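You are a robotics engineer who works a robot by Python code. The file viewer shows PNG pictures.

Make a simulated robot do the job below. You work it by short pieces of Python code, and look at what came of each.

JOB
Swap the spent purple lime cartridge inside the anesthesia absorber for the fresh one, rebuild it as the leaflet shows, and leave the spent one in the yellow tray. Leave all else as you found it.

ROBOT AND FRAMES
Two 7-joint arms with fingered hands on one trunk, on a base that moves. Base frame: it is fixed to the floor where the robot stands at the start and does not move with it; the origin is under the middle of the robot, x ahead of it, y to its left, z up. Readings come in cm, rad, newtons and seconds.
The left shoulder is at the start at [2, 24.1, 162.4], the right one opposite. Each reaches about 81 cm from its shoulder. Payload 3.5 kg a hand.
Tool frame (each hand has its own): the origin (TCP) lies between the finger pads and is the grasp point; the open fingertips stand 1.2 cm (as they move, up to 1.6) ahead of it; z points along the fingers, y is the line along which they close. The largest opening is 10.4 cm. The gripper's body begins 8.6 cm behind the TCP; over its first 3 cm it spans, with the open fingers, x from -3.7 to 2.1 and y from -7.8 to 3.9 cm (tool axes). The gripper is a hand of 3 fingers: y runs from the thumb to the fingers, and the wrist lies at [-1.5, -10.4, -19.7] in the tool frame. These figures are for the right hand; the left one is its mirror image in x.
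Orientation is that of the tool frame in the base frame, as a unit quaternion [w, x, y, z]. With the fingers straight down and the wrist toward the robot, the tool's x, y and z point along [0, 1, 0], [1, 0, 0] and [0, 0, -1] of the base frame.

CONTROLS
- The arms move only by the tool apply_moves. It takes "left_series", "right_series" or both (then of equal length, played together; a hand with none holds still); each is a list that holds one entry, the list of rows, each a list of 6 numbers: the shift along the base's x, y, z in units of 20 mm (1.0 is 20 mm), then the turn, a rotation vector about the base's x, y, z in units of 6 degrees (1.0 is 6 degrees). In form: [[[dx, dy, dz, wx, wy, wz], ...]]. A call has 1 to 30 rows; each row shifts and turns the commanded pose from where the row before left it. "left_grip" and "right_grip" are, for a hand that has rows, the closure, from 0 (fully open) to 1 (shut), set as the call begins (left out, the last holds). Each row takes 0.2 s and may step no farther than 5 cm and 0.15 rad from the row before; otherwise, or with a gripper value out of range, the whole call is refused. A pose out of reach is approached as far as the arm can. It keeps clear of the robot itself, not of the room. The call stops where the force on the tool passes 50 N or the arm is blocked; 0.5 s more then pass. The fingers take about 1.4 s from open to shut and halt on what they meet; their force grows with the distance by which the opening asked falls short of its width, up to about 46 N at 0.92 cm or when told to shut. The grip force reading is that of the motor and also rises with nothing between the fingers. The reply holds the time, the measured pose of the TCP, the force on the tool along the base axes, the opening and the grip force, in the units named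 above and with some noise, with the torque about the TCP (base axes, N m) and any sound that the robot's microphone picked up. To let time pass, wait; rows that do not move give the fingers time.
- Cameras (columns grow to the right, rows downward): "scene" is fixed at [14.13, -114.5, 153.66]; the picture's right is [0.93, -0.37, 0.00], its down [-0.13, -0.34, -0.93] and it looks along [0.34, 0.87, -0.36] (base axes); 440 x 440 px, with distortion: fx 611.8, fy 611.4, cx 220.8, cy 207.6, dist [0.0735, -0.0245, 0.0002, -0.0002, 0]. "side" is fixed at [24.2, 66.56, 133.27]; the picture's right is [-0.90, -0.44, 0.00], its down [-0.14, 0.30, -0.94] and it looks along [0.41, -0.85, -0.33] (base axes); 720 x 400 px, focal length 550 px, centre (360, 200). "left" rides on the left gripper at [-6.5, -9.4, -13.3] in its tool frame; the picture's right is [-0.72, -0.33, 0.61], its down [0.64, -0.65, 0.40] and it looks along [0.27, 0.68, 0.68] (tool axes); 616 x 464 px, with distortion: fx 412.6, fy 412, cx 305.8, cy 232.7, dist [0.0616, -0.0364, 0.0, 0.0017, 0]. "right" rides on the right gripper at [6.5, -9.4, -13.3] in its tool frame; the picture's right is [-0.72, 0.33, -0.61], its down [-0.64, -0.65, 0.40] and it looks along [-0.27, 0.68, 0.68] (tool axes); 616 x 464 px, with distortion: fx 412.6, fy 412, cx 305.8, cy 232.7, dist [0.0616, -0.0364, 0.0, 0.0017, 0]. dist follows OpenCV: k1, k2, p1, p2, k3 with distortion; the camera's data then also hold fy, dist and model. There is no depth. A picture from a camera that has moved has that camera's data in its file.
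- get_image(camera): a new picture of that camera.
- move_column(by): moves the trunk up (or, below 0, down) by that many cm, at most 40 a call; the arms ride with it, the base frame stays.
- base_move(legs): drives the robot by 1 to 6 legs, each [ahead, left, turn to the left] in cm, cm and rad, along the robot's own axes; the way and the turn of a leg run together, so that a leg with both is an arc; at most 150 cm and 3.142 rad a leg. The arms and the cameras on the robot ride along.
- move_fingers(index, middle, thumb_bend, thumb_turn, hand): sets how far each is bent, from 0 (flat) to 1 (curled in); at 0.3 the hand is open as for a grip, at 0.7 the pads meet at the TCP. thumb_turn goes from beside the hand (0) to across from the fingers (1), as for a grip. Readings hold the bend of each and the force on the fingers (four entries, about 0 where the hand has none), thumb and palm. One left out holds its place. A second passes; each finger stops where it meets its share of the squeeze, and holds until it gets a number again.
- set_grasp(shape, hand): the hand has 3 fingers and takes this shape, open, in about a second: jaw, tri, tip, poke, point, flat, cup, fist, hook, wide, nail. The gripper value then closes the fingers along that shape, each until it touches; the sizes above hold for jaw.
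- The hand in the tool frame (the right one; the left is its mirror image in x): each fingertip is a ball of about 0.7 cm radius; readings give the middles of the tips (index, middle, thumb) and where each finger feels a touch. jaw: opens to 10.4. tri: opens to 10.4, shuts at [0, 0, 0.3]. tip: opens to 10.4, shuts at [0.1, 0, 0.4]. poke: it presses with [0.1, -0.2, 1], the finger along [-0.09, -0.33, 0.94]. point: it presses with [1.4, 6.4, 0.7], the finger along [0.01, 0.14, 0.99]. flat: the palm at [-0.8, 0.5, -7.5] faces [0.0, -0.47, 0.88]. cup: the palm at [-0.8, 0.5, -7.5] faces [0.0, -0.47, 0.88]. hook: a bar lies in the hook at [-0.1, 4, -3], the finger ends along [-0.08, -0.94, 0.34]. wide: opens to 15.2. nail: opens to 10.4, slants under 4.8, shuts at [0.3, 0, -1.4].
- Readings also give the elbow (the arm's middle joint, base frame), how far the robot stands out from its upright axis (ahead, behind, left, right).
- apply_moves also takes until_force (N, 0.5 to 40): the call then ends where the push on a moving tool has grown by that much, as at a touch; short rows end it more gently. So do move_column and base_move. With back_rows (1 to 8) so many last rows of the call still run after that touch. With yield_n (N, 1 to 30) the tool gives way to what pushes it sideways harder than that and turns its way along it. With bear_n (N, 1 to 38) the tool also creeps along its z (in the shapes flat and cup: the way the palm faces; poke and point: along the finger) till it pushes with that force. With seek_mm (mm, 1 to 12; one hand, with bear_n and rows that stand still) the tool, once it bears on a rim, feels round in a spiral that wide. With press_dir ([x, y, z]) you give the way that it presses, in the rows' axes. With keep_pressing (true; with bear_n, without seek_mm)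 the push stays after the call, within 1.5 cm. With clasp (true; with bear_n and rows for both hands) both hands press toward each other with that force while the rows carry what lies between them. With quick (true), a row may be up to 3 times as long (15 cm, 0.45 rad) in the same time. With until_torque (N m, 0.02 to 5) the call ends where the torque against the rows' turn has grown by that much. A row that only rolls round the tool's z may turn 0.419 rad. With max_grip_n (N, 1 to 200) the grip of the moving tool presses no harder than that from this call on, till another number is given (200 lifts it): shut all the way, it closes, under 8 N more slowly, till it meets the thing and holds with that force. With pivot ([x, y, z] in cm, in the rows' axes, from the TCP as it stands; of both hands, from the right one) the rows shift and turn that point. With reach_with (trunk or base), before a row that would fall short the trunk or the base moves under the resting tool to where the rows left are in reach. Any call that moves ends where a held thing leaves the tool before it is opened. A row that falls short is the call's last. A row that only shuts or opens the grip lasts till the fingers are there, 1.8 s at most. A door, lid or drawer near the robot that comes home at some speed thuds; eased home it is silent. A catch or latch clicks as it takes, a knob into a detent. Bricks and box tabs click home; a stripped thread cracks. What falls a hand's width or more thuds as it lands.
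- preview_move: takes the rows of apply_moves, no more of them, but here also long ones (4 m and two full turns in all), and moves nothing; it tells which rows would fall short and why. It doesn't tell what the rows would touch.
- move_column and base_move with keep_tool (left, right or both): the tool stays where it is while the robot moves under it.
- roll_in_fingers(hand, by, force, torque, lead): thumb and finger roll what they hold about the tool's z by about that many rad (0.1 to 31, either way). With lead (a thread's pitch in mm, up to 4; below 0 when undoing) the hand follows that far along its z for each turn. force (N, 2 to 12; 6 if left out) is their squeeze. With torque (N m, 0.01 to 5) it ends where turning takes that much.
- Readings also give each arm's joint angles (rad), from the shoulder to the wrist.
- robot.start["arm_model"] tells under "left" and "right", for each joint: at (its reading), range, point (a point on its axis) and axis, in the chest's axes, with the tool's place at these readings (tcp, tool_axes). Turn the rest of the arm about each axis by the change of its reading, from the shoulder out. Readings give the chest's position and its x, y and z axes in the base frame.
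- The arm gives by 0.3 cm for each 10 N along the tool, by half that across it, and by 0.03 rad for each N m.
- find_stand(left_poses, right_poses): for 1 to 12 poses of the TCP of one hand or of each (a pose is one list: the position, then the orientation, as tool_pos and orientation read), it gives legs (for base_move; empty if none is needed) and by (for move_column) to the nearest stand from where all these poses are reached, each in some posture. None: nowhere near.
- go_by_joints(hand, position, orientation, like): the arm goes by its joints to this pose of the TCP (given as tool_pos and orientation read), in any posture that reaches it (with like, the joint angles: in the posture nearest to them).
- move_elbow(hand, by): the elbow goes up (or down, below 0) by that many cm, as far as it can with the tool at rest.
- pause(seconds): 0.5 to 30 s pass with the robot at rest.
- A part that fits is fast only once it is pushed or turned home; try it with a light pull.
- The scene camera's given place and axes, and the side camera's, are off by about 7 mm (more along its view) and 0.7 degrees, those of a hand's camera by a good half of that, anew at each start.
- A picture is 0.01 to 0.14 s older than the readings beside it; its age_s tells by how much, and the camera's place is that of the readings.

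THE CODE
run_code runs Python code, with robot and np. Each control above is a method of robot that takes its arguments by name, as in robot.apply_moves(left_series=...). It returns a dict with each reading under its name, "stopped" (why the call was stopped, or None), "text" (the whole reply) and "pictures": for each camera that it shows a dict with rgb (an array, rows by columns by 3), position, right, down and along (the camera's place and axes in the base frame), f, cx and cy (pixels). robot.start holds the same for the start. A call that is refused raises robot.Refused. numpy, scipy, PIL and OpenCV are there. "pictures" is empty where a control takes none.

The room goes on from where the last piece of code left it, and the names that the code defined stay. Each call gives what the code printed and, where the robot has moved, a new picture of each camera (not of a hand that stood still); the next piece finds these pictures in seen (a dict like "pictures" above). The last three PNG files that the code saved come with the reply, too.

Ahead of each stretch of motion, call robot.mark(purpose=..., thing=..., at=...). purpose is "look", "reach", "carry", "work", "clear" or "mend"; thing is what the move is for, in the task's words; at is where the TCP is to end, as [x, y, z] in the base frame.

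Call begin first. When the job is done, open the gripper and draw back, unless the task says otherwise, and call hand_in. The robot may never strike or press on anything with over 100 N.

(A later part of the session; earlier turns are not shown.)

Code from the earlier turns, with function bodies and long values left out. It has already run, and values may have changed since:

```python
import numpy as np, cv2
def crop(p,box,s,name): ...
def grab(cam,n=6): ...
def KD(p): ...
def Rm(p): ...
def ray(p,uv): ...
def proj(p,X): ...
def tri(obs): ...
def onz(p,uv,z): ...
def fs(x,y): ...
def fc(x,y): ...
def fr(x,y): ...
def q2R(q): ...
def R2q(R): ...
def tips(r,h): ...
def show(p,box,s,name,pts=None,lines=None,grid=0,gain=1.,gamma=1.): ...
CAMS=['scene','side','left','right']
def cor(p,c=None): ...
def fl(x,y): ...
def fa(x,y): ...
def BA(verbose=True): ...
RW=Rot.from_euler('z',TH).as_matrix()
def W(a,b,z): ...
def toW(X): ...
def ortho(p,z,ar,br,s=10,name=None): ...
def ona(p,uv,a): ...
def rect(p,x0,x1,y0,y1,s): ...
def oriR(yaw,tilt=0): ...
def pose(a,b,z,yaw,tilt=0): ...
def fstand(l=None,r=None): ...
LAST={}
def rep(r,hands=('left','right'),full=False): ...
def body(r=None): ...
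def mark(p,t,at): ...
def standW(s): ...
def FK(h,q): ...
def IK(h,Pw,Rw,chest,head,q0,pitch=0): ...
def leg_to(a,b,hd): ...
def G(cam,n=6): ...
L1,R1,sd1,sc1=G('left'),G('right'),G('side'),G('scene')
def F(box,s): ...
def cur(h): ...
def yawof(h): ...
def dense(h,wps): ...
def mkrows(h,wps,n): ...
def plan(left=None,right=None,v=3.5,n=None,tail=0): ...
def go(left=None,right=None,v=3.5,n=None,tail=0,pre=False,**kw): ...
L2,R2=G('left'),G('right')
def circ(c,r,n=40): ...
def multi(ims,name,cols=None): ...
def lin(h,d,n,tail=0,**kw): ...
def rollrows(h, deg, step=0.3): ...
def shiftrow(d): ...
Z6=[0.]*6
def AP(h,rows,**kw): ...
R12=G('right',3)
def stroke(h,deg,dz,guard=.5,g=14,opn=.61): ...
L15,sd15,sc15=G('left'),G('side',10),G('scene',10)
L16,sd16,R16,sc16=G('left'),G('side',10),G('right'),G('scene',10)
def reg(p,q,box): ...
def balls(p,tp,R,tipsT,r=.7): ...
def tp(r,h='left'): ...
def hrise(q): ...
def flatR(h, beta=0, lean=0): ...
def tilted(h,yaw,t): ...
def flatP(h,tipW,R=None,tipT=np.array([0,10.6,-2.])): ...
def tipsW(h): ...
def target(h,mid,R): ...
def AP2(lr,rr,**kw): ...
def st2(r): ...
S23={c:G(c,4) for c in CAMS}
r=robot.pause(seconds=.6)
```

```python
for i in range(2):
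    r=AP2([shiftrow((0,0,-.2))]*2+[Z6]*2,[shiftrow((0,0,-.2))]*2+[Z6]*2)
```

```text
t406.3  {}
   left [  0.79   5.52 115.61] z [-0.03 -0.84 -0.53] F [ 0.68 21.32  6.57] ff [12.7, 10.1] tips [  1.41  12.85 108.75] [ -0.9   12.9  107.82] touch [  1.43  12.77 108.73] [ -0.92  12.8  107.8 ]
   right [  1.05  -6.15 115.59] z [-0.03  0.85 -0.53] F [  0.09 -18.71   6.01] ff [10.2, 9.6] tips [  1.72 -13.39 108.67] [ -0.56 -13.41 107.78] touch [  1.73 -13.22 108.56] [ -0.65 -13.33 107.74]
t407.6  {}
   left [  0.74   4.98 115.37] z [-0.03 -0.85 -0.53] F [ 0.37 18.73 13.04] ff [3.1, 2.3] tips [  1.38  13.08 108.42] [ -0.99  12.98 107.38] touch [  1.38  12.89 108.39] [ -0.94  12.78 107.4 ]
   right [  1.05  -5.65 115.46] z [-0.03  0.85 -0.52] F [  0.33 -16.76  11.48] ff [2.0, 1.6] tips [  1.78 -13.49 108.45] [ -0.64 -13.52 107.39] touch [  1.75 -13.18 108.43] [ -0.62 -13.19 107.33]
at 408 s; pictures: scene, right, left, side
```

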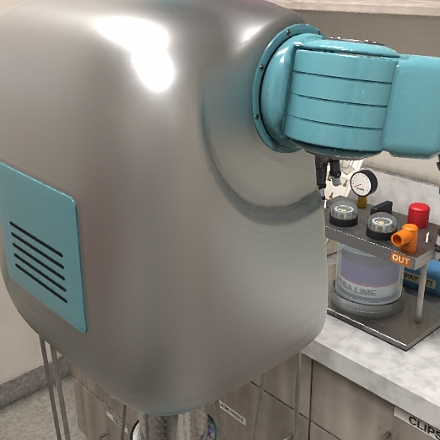

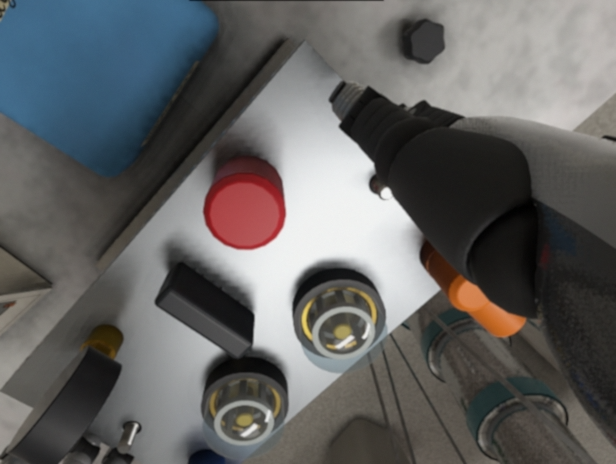

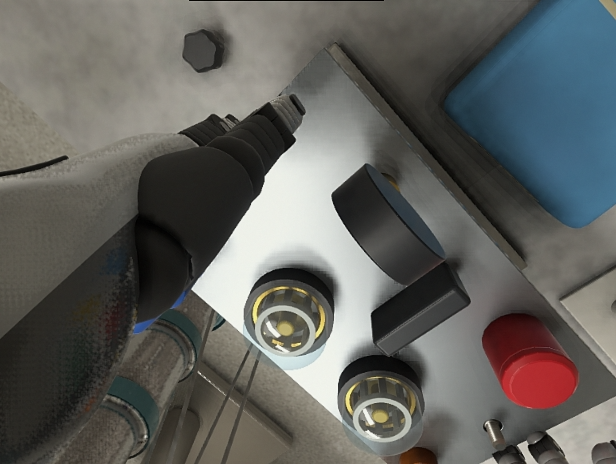

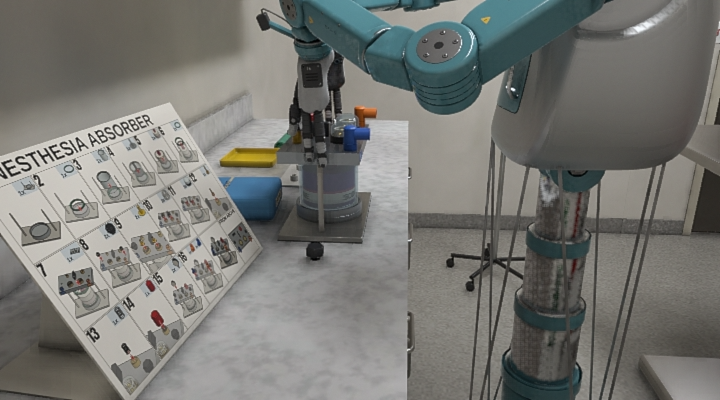

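```python
sdA=G('side',6)
bx={'headBL':(272,148,290,168),'headFL':(350,152,368,169),'blue':(340,123,372,152)}
mark('carry','lift the absorber head off its rods',W(1,-5.6,121))
for i in range(3):
    r=AP2([shiftrow((0,0,.3))]*2+[Z6]*2,[shiftrow((0,0,.3))]*2+[Z6]*2,clasp=True,bear_n=24); q=G('side',4)
    try: print(hrise(q))
    except Exception as e: print('reg',e)
multi([show(p,(270,90,385,190),5.5,None,gamma=.6,grid=10) for p in (sdA,q)],'a.png')
```

```text
t409.1  {}
   left [  0.84   4.54 115.5 ] z [-0.03 -0.86 -0.52] F [-0.2  21.82 -2.97] ff [11.9, 10.4] tips [  1.44  12.98 108.43] [ -0.92  13.06 107.43] touch [  1.48  12.83 108.64] [ -1.    12.79 107.53]
   right [  1.09  -5.25 115.58] z [-0.03  0.86 -0.52] F [  0.09 -19.3   -2.22] ff [11.0, 9.1] tips [  1.71 -13.4  108.41] [ -0.56 -13.45 107.54] touch [  1.7  -13.31 108.38] [ -0.66 -13.25 107.51]
{'headBL': [0.11, -0.03], 'headFL': [0.11, -0.1], 'blue': [0.02, -0.03]}
t410.4  {}
   left [  0.91   5.03 115.9 ] z [-0.03 -0.85 -0.53] F [ 0.05 28.4  -3.94] ff [15.1, 12.5] tips [  1.46  12.93 109.02] [ -0.78  12.89 107.95] touch [  1.46  12.84 108.88] [ -0.79  12.83 107.93]
   right [  1.02  -5.63 115.98] z [-0.03  0.85 -0.53] F [  0.32 -25.27  -3.09] ff [15.0, 10.4] tips [  1.66 -13.28 109.01] [ -0.83 -13.34 108.04] touch [  1.65 -13.22 108.99] [ -0.72 -13.19 108.03]
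{'headBL': [-0.13, -0.08], 'headFL': [-0.21, -0.13], 'blue': [-0.28, -0.0]}
t411.8  {}
   left [  0.7    3.83 116.91] z [-0.04 -0.86 -0.51] F [ 0.22 15.91  2.37] ff [3.7, 18.2] tips [  1.46  10.99 109.78] [ -0.95  12.93 108.86] touch [  1.81  11.28 109.19] [ -0.92  12.88 108.95]
   right [  0.95  -4.3  116.87] z [-0.03  0.86 -0.51] F [  0.48 -13.61   2.23] ff [2.9, 15.8] tips [  1.61 -11.42 109.82] [ -0.69 -13.28 108.71] touch [  2.04 -11.79 109.16] [ -0.67 -13.24 108.92]
{'headBL': [-0.04, -0.03], 'headFL': [-0.11, 0.01], 'blue': [-0.16, 0.0]}
at 412 s; pictures: scene, right, left, side, a.png
```

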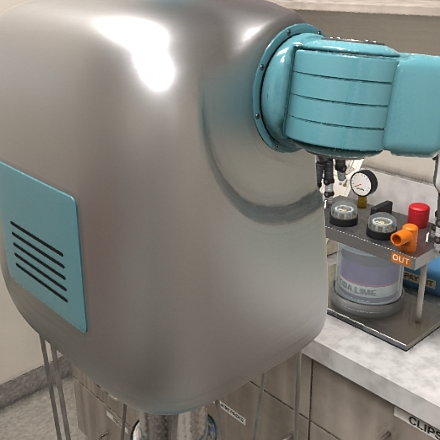

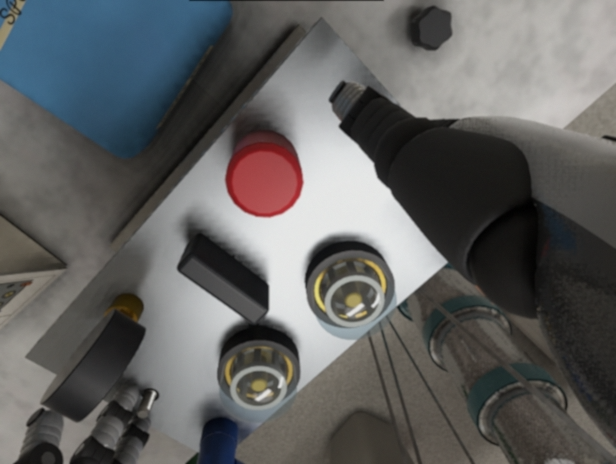

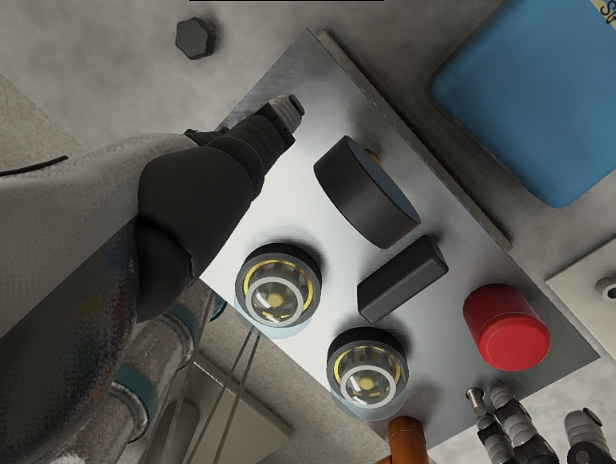

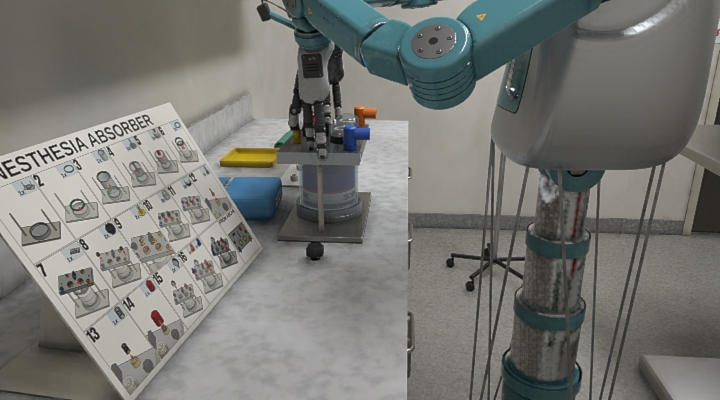

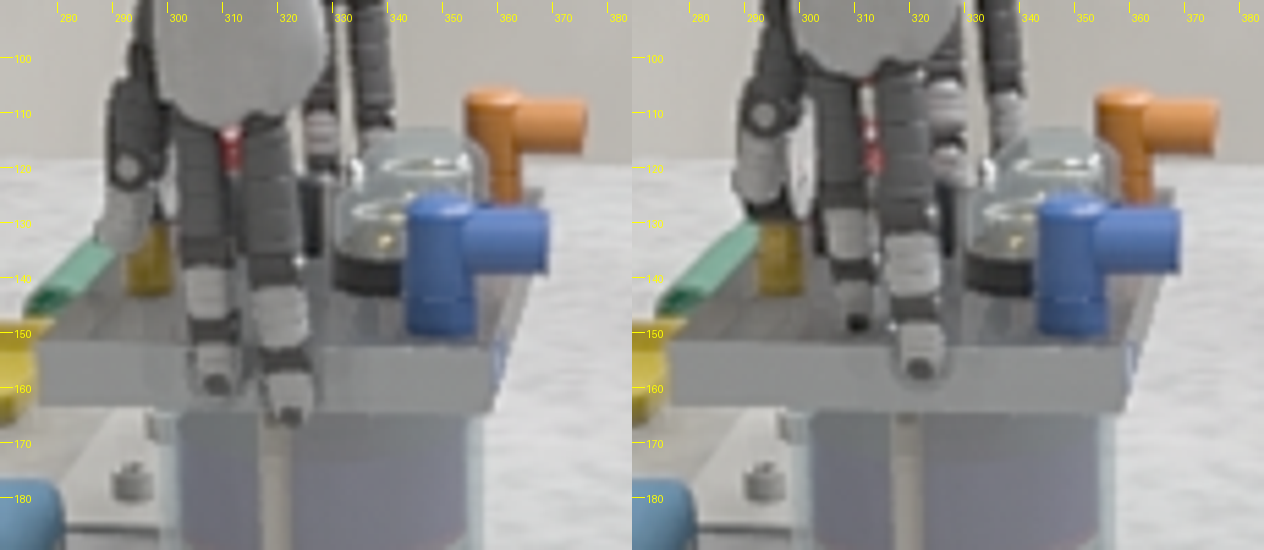

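```python
def clampR(h,t=70): return tilted(h,-90,t)
pl,_=cur('left'); pr,_=cur('right')
mark('mend','take the absorber head with fingers under its ends',W(-2.35,-11.6,108))
r=go([(pl[0],pl[1]+5,pl[2]+.4,flatR('left',-4)),(3.0,17.5,109.5,clampR('left'))],[(pr[0],pr[1]-5,pr[2]+.4,flatR('right',-4)),(-2.35,-18,109.5,clampR('right'))],v=2.5)
for h in ('right','left'):
    r=robot.set_grasp(shape='jaw',hand=h); rep(r,[h])
```

```text
t 414.1 stopped: None
  left W [  3.01  16.37 109.51] yaw 90.3 z [ 0.   -0.96 -0.29] F [-0.1   0.57  0.9 ] M [ 0.02  0.02 -0.01] gap 9.57 grip 0.0 ff [0.0, 0.1, 0.1, 0.1, 0.0, 0.1] q [0.716, 0.572, -0.56, 1.312, 1.375, -1.515, 1.904] elb [-25.69  38.58 123.16]
  right W [ -2.5  -17.02 109.79] yaw -91.4 z [-0.    0.96 -0.29] F [-0.58  0.44 -0.2 ] M [-0.01  0.    0.02] gap 0.0 grip 0.0 ff [0.0, 0.1, 0.0, 0.1, 0.1, 0.0] q [1.122, 0.944, -1.445, 1.592, 1.881, -0.995, 1.988] elb [-26.86 -47.18 133.3 ]
  KEYS {"left joints allow a turn about the tool's z of": [2.618, -0.873], "right joints allow a turn about the tool's z of": [1.396, -1.047]}
t 415.0 stopped: None
  right W [ -2.5  -16.98 109.82] yaw -91.4 z [-0.    0.96 -0.29] F [0.09 0.5  0.2 ] M [-0.01 -0.04  0.03] gap 9.99 grip 0.0 ff [0.1, 0.0, 0.1, 0.0, 0.1, 0.1] q [1.124, 0.942, -1.447, 1.593, 1.88, -0.997, 1.99] elb [-26.59 -47.24 133.21]
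t 415.9 stopped: None
  left W [  3.02  16.33 109.54] yaw 90.1 z [-0.   -0.96 -0.29] F [ 0.41 -0.05 -0.2 ] M [ 0.04  0.02 -0.03] gap 9.68 grip 0.1 ff [0.1, 0.0, 0.1, 0.0, 0.1, 0.1] q [0.716, 0.572, -0.562, 1.314, 1.375, -1.515, 1.906] elb [-25.51  38.65 123.56]
at 416 s; pictures: scene, right, left, side
```

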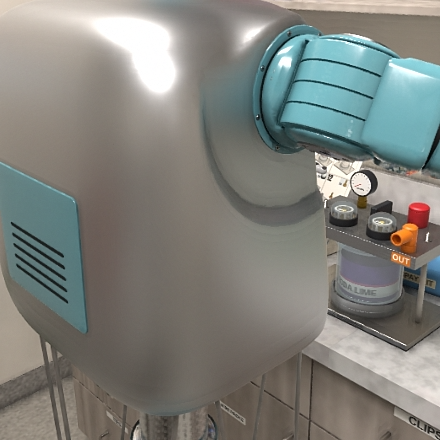

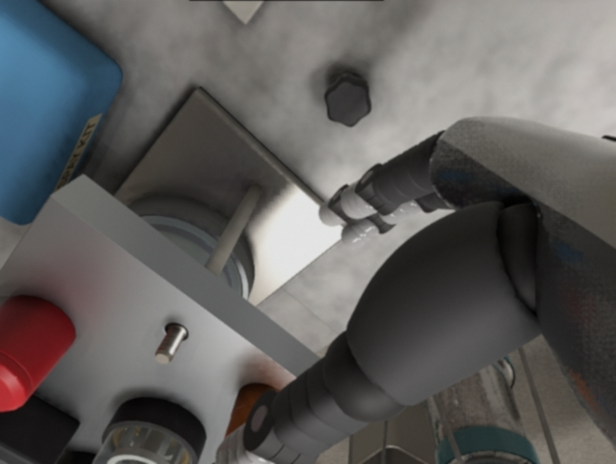

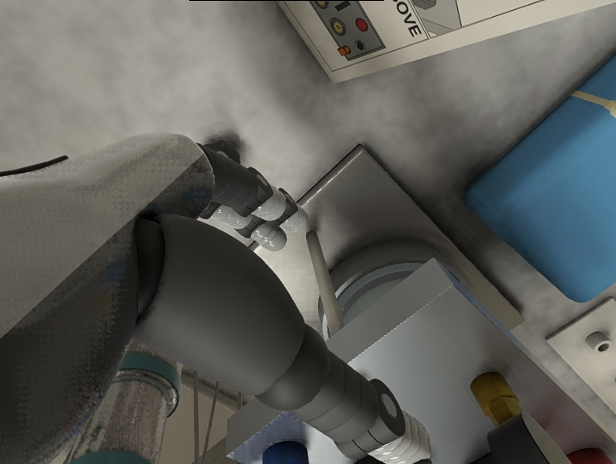

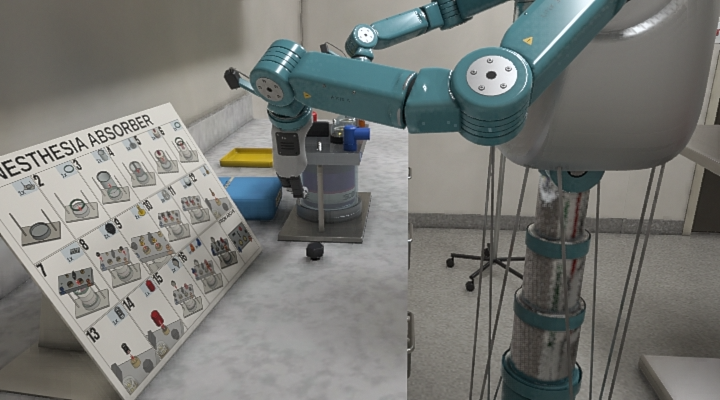

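```python
r=go([(3.0,14.2,108.2,clampR('left',72)),(3.0,11.15,108.05,clampR('left',72))],[(-2.35,-14.6,108.2,clampR('right',72)),(-2.35,-11.6,108.05,clampR('right',72))],v=1.2,left_grip=.52,right_grip=.52)
print(tipsW('left'),tipsW('right'))
if np.linalg.norm(r['left_force'])<4 and np.linalg.norm(r['right_force'])<4:
    r=AP2([Z6]*4,[Z6]*4,left_grip=1.,right_grip=1.,max_grip_n=30)
    for h in ('left','right'): print(tipsW(h)[2],r[h+'_finger forces'],r[h+'_finger_gap'],np.array(r[h+'_moment'])@RW)
```

```text
t 418.0 stopped: None
  left W [  3.02  11.18 107.99] yaw 89.3 z [ 0.   -0.95 -0.31] F [ 0.17 -0.39 -0.9 ] M [-0.01  0.04  0.02] gap 4.91 grip 0.0 ff [0.0, 0.0, 0.0, 0.1, 0.0, 0.0] q [0.716, 0.48, -0.618, 1.33, 1.288, -1.463, 1.99] elb [-24.95  36.17 122.16]
  right W [ -2.18 -11.84 107.8 ] yaw -90.5 z [ 0.01  0.95 -0.31] F [-0.45  0.5   0.  ] M [ 0.03 -0.03  0.04] gap 4.79 grip 0.0 ff [0.0, 0.0, 0.0, 0.0, 0.1, 0.0] q [1.115, 0.824, -1.482, 1.602, 1.756, -0.925, 2.143] elb [-24.61 -44.74 131.93]
  KEYS {"left joints allow a turn about the tool's z of": [2.618, -0.873], "right joints allow a turn about the tool's z of": [1.396, -2.967]}
[[  3.62  11.84 104.81]
 [  1.93  11.84 104.81]
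 [  3.01   9.8  111.  ]] [[ -1.6  -12.43 104.65]
 [ -3.26 -12.41 104.79]
 [ -2.17 -10.55 110.82]]
t420.7  {}
   left [  3.17  11.97 108.38] z [ 0.01 -0.95 -0.31] F [-0.28  4.6   2.17] ff [18.7, 9.6] tips [  3.69  12.09 106.83] [  1.95  12.01 106.74] touch [  3.76  11.96 107.  ] [  1.97  12.   106.9 ] [  2.92  11.42 109.13]
   right [ -2.14 -12.5  108.03] z [ 0.01  0.95 -0.3 ] F [-0.34 -4.56  2.15] ff [17.0, 10.6] tips [ -1.57 -12.44 106.81] [ -3.25 -12.47 106.76] touch [ -1.53 -12.43 106.87] [ -3.24 -12.42 106.97] [ -2.46 -11.81 109.11]
[  3.16  11.74 109.33] [18.7, 9.6, 0.0, 0.0, 33.1, 0.0] 1.51 [-0.31  0.05 -0.08]
[ -2.27 -11.94 109.23] [17.0, 10.6, 0.0, 0.0, 33.3, 0.0] 1.16 [0.3  0.05 0.04]
at 421 s; pictures: scene, right, left, side
```

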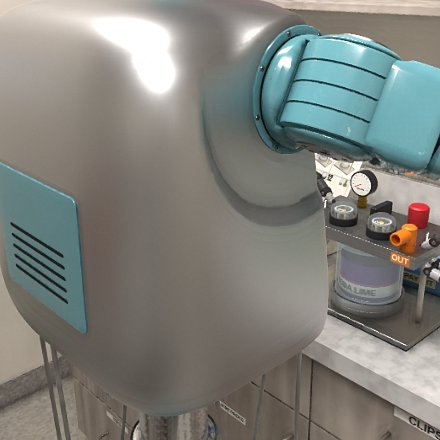

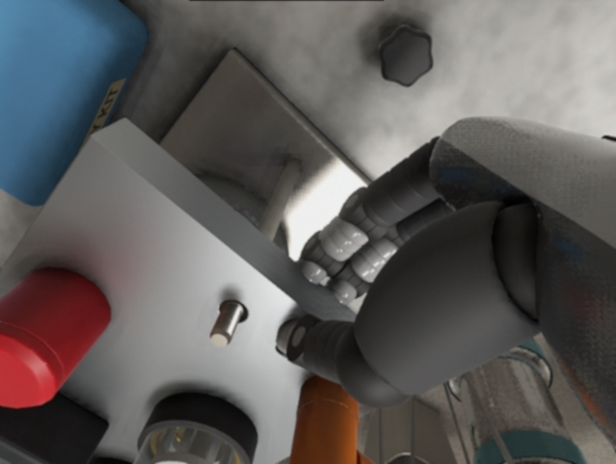

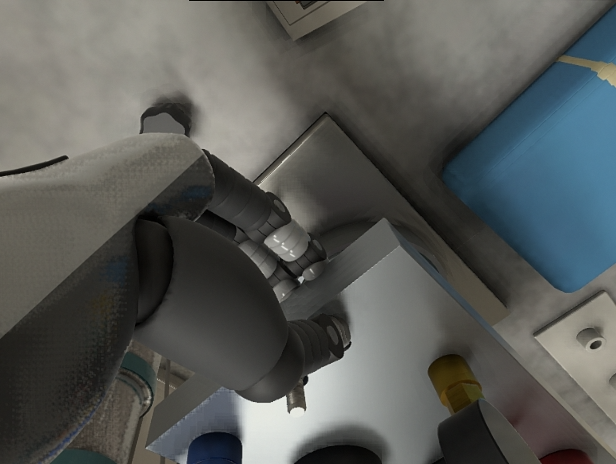

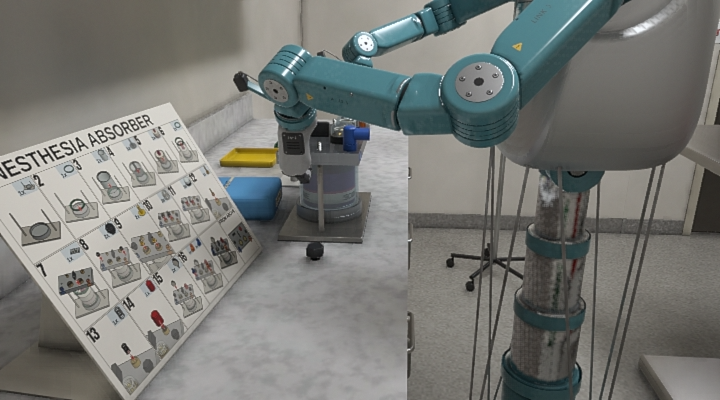

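```python
sdA=G('side',6); bx={'blue':(345,123,372,152)}
mark('carry','lift the absorber head off its rods',W(-2.3,-12,110))
for i in range(3):
    d=.2 if i==0 else 0
    r=AP2([shiftrow((0,-d,.25))]*2+[Z6]*2,[shiftrow((0,d,.25))]*2+[Z6]*2); q=G('side',4)
    try: print(hrise(q))
    except Exception as e: print('reg',e)
    if -r['left_force'][2]-r['right_force'][2]>40: break
multi([show(p,(270,90,385,190),5.5,None,gamma=.6,grid=10) for p in (sdA,q)],'a.png')
```

```text
t421.9  {}
   left [  3.18  11.68 108.45] z [ 0.   -0.95 -0.31] F [-1.96 17.47 -0.96] ff [17.5, 12.3] tips [  4.26  11.82 106.67] [  2.02  11.65 106.73] touch [  4.25  11.79 106.99] [  2.03  11.83 106.94] [  2.89  10.99 109.1 ]
   right [ -2.23 -12.46 108.13] z [ 0.01  0.95 -0.31] F [  0.61 -18.44  -1.37] ff [20.2, 13.0] tips [ -1.61 -12.38 106.86] [ -3.41 -12.37 106.82] touch [ -1.59 -12.46 106.86] [ -3.34 -12.37 106.94] [ -2.52 -11.65 109.11]
{'blue': [0.06, -0.14]}
t422.9  {}
   left [  3.03  11.9  109.1 ] z [ 0.01 -0.95 -0.32] F [ 1.57 18.45  0.03] ff [0.0, 0.1] tips [  3.54  12.08 106.87] [  1.74  11.82 106.88] touch
   right [ -2.36 -12.36 108.78] z [ 0.01  0.95 -0.31] F [ -2.23 -18.47   0.01] ff [0.1, 0.0] tips [ -1.67 -12.31 106.99] [ -3.24 -12.23 106.98] touch
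{'blue': [0.01, 0.06]}
t424.4  {}
   left [  3.02  11.76 109.26] z [ 0.01 -0.95 -0.32] F [ 1.46 16.27 -6.19] ff [24.2, 16.0] tips [  3.52  11.94 107.03] [  1.92  11.71 107.06] touch [  3.47  11.93 107.04] [  1.94  11.9  107.04] [  2.91  11.35 109.4 ]
   right [ -2.38 -12.2  108.74] z [ 0.    0.95 -0.32] F [ -1.01 -16.24  -8.23] ff [22.2, 14.6] tips [ -1.71 -12.15 107.08] [ -3.33 -12.01 107.01] touch [ -1.67 -12.16 107.04] [ -3.28 -12.03 107.06] [ -2.55 -11.72 109.25]
{'blue': [0.0, -0.45]}
at 424 s; pictures: scene, right, left, side, a.png
```

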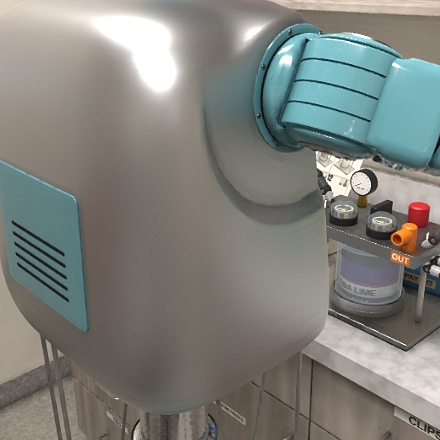

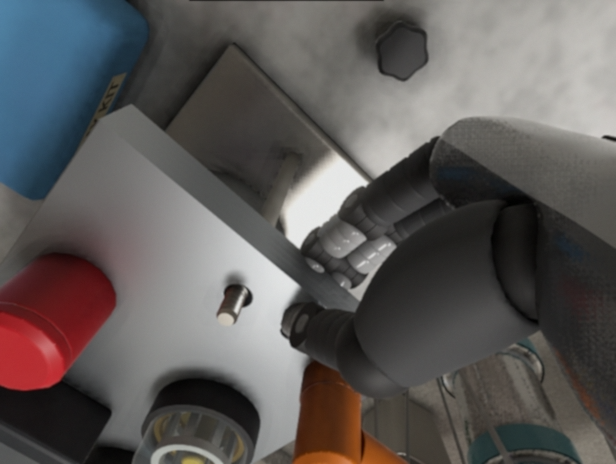

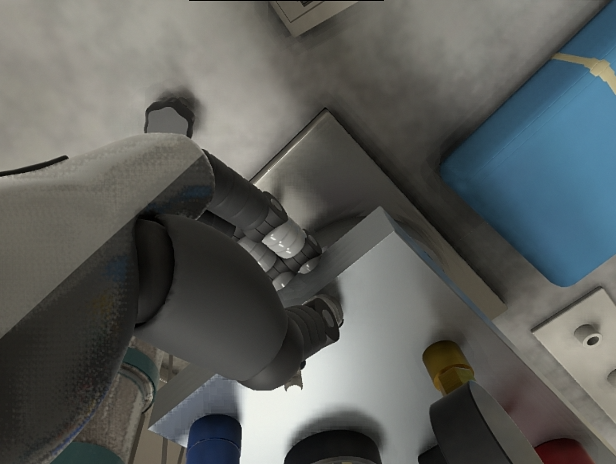

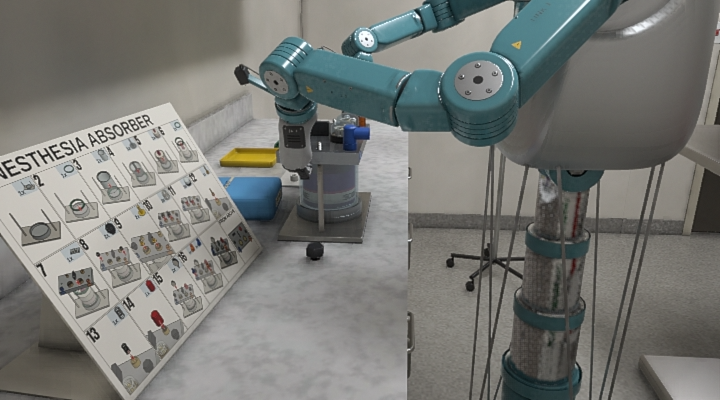

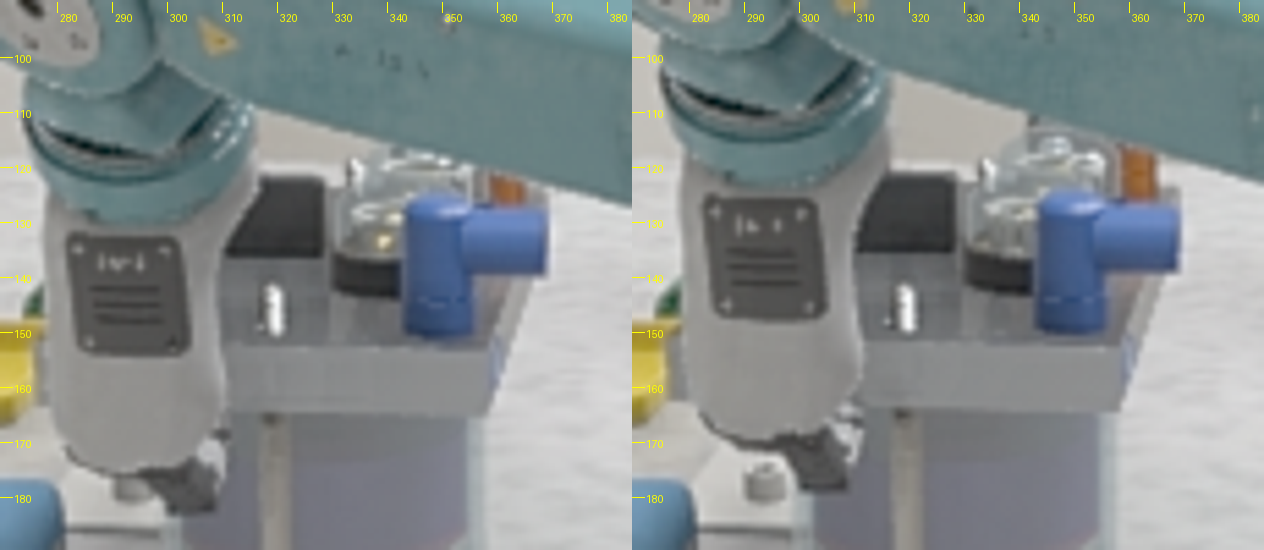

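```python
for i in range(2):
    r=AP2([shiftrow((0,.05,.22))]*2+[Z6]*2,[shiftrow((0,-.05,.28))]*2+[Z6]*2); q=G('side',4)
    try: print(hrise(q))
    except Exception as e: print('reg',e)
    if -r['left_force'][2]-r['right_force'][2]>32: break
multi([show(p,(270,90,385,190),5.5,None,gamma=.6,grid=10) for p in (sdA,q)],'a.png')
```

```text
t425.7  {}
   left [  3.11  11.83 109.78] z [ 0.01 -0.95 -0.32] F [ 0.76 14.18 -5.52] ff [22.0, 15.2] tips [  3.97  11.87 107.77] [  2.06  11.74 107.56] touch [  4.    11.91 107.82] [  2.14  11.85 107.56] [  3.    11.46 110.03]
   right [ -2.41 -12.24 109.53] z [ 0.    0.95 -0.32] F [ -0.79 -12.31  -7.65] ff [22.4, 17.7] tips [ -1.6  -12.13 107.86] [ -2.87 -12.11 107.81] touch [ -1.65 -12.11 107.98] [ -2.79 -12.03 107.87] [ -2.48 -11.95 110.04]
{'blue': [1.71, 0.98]}
t426.7  {}
   left [  2.97  11.78 110.01] z [ 0.01 -0.95 -0.32] F [ 0.84 12.73 -7.69] ff [23.0, 13.9] tips [  3.77  11.87 107.93] [  1.93  11.71 107.79] touch [  3.78  11.87 108.03] [  1.8   11.9  107.96] [  2.77  11.4  110.15]
   right [ -2.38 -12.24 110.07] z [ 0.01  0.95 -0.32] F [ -2.65 -11.11  -6.82] ff [21.3, 19.9] tips [ -1.59 -12.23 108.52] [ -3.77 -12.09 108.34] touch [ -1.58 -12.08 108.52] [ -3.8  -12.04 108.48] [ -2.55 -11.81 110.7 ]
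{'blue': [1.05, -3.13]}
at 427 s; pictures: scene, right, left, side, a.png
```

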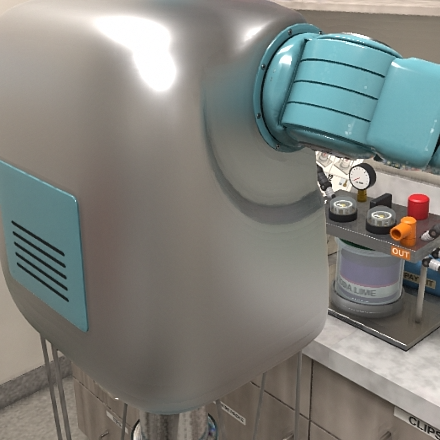

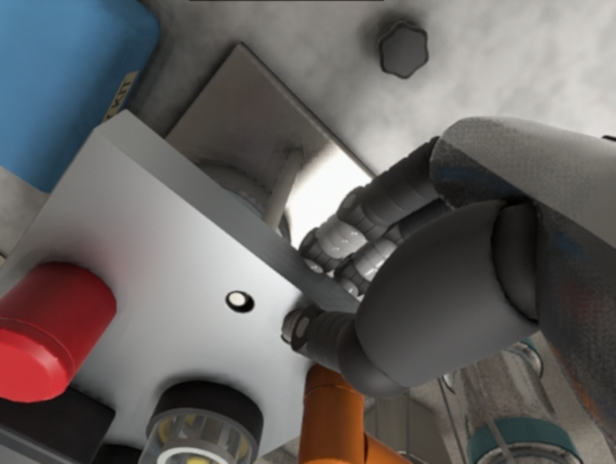

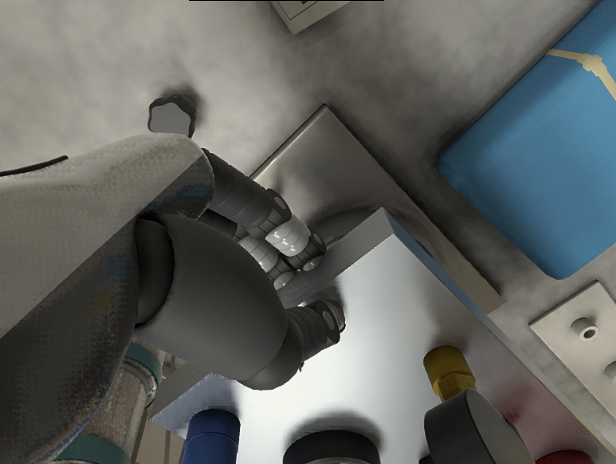

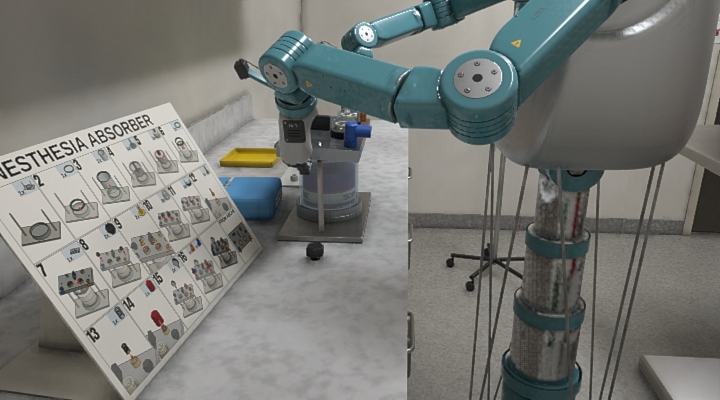

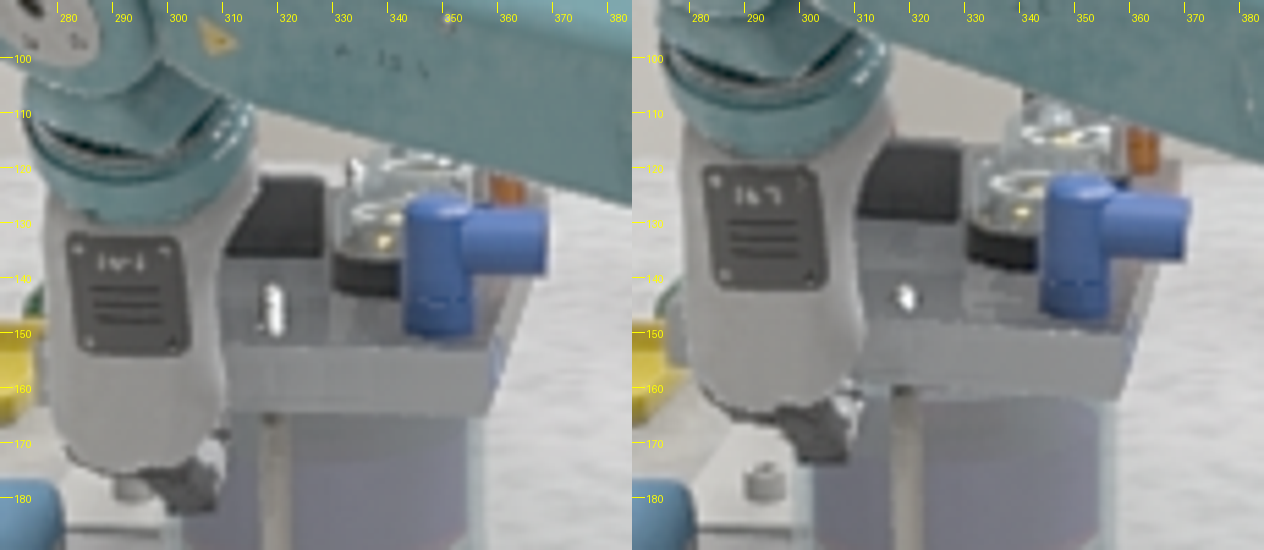

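```python
multi([show(cor(L16),(150,0,310,160),4,None,gamma=.7,grid=20),show(cor(L2),(190,0,350,160),4,None,gamma=.7,grid=20),show(cor(L15),(170,25,330,185),4,None,gamma=.7,grid=20),show(cor(R12),(456,304,616,464),4,None,gamma=.7,grid=20)],'a.png',2)
multi([show(cor(sd1),(255,115,315,175),10,None,gamma=.7,grid=10),show(cor(R1),(340,264,540,464),3,None,gamma=.7,grid=20)],'b.png')
multi([ortho(cor(p),93.8,(-10,35),(-90,-35),12) for p in (L16,L2,L15,R1)],'c.png',2)
```

```text
at 427 s; pictures: a.png, b.png, c.png
```

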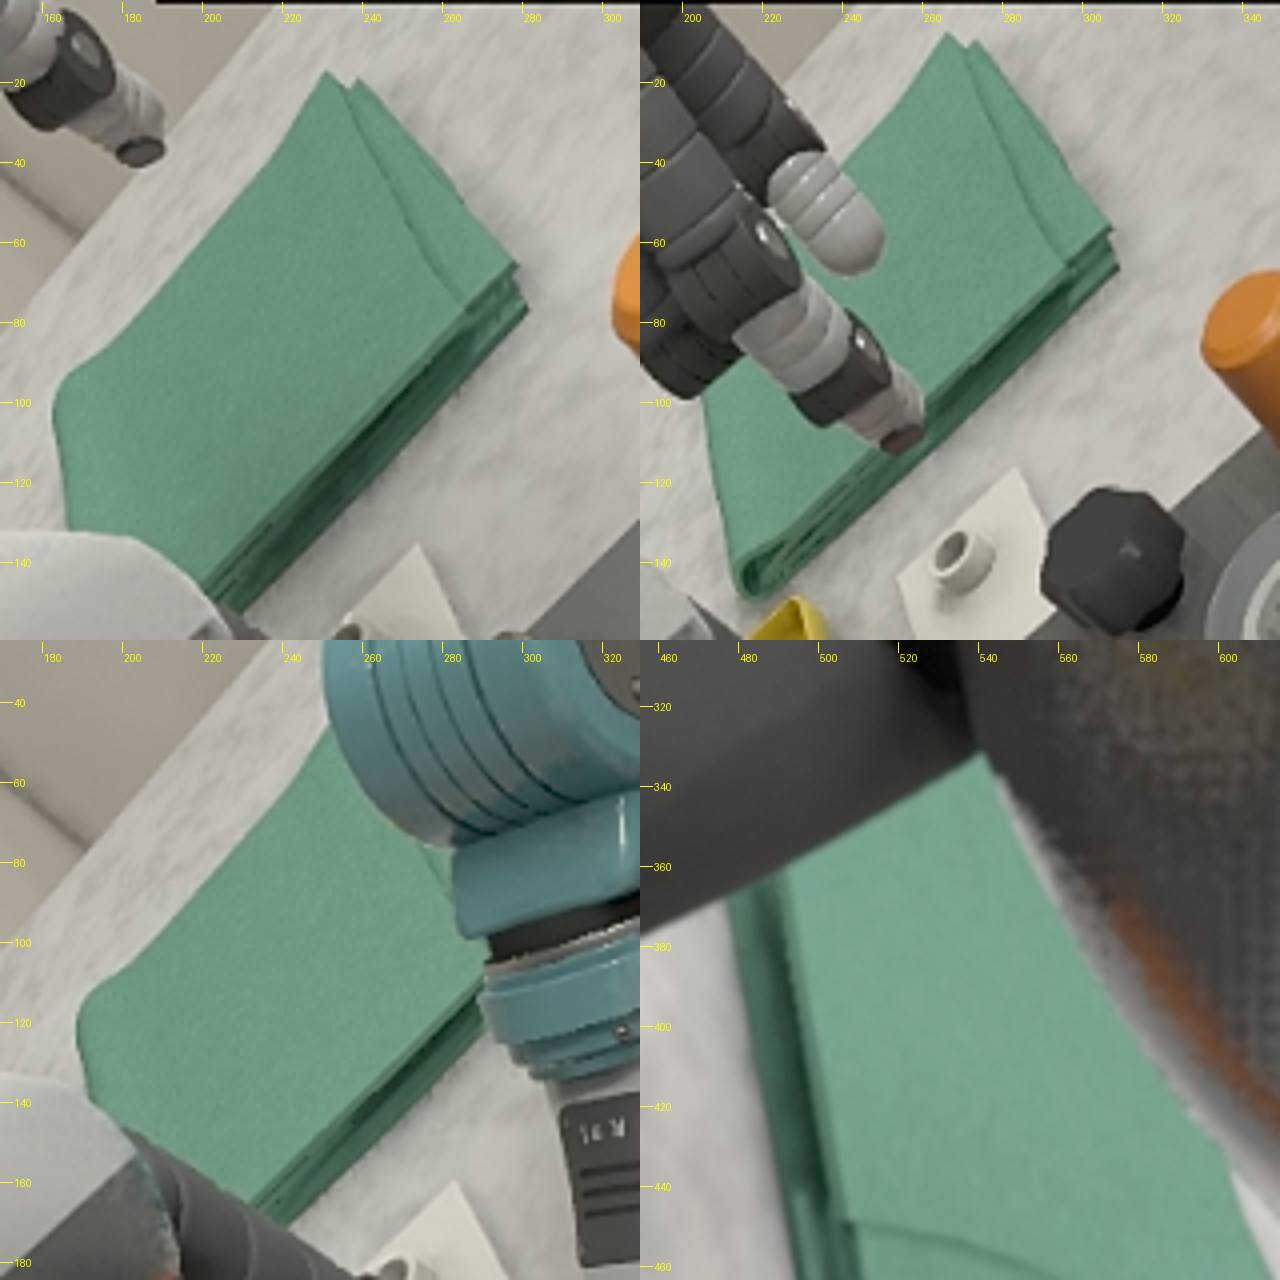

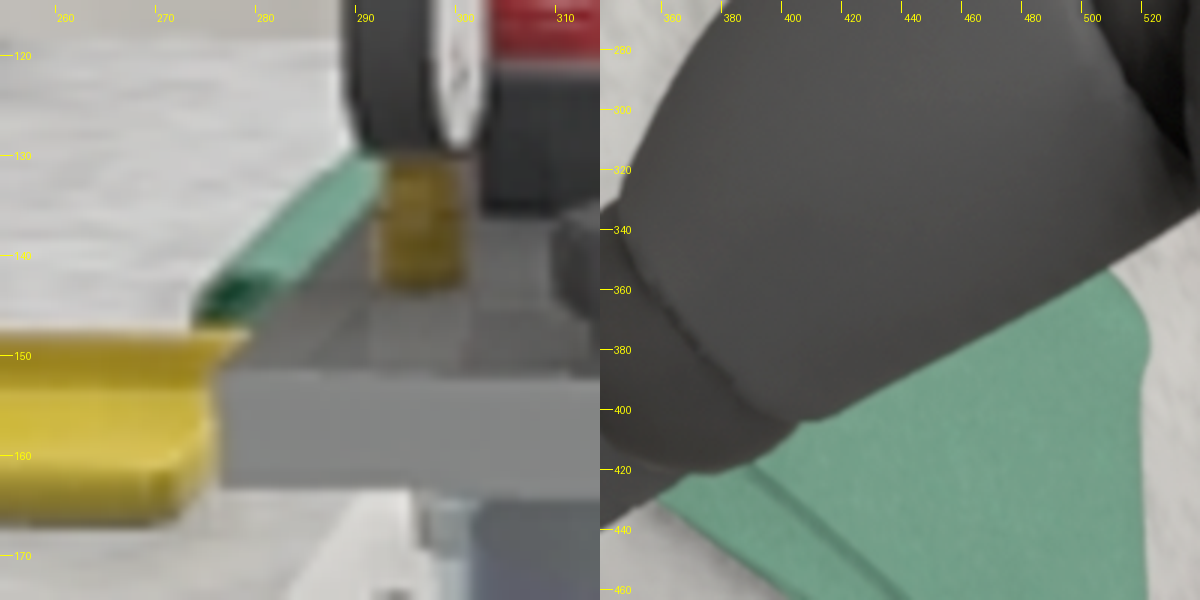

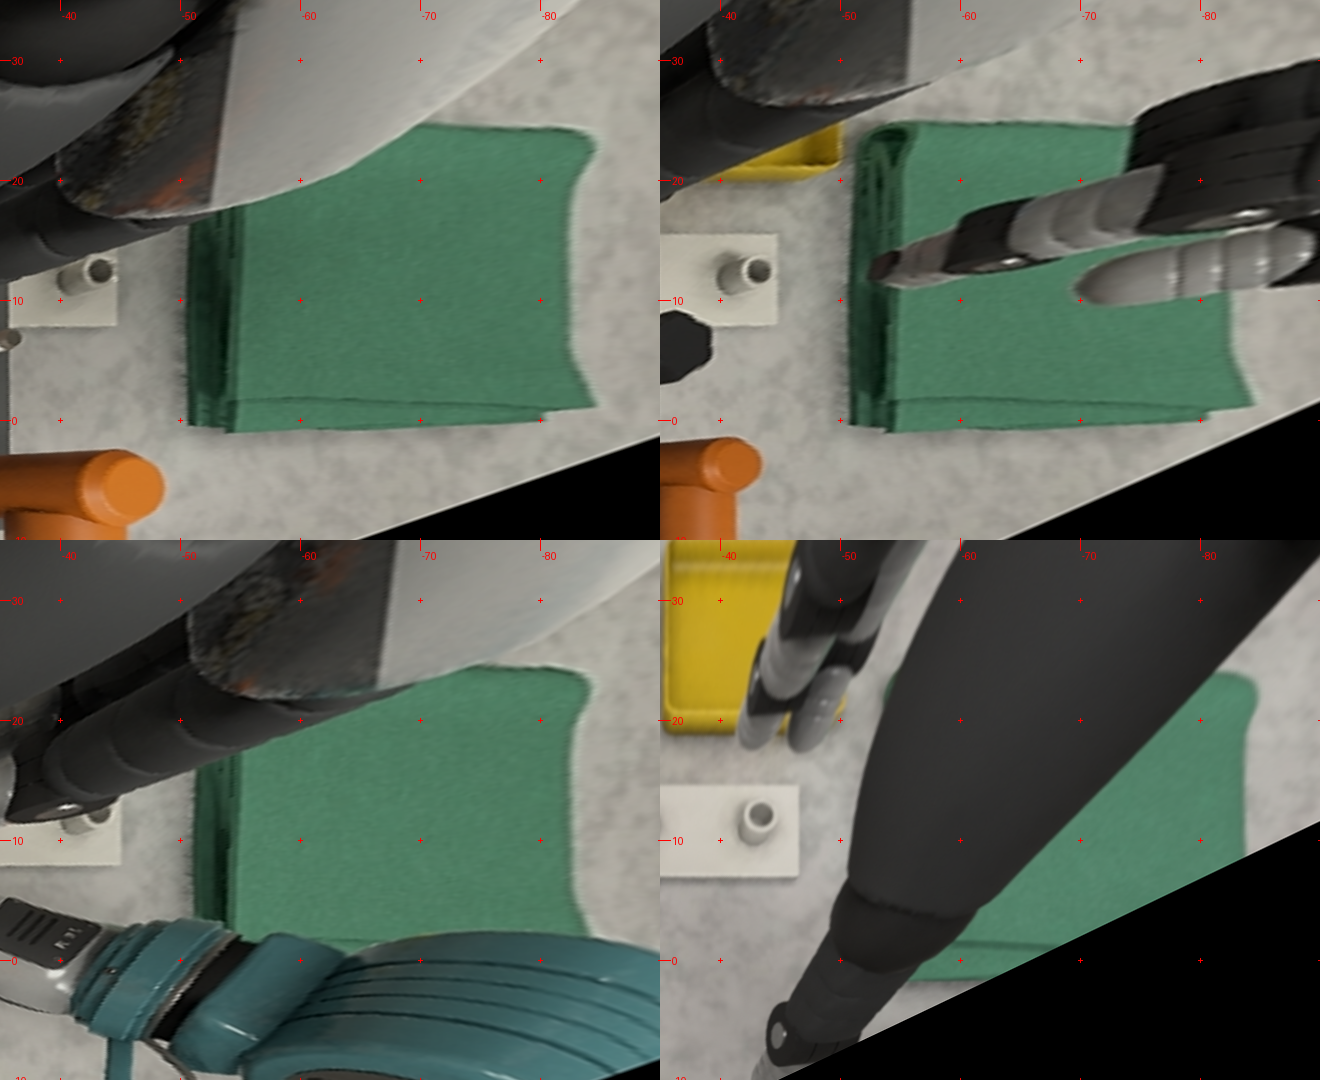

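```python
mark('carry','lift the absorber head off its rods',W(-2.35,-12.2,115.5))
r=AP2([shiftrow((0,0,.6))]+[shiftrow((0,0,.5))]*6+[Z6]*2,[shiftrow((0,0,.1))]+[shiftrow((0,0,.5))]*6+[Z6]*2)
for h in ('left','right'): print(np.array(r[h+'_moment'])@RW)
S24={c:G(c,4) for c in CAMS}
multi([show(S24['side'],(260,80,400,220),4.6,None,gamma=.6,grid=10),show(S24['scene'],(320,160,440,300),4.6,None,gamma=.7,grid=10)],'a.png')
```

```text
t429.0  {}
   left [  3.11  11.67 113.62] z [ 0.   -0.95 -0.32] F [ 2.51 11.01 -5.95] ff [23.4, 13.8] tips [  3.91  11.69 111.61] [  2.09  11.62 111.61] touch [  3.96  11.68 111.65] [  2.07  11.71 111.63] [  2.98  11.11 113.82]
   right [ -2.43 -12.2  113.18] z [ 0.    0.95 -0.31] F [ -2.67 -11.22  -5.94] ff [22.9, 19.1] tips [ -1.82 -12.12 111.65] [ -4.05 -11.95 111.41] touch [ -1.84 -12.03 111.75] [ -4.13 -11.9  111.77] [ -2.84 -11.57 113.94]
[-0.07  0.06 -0.04]
[ 0.22 -0.13  0.02]
at 429 s; pictures: scene, right, left, side, a.png
```

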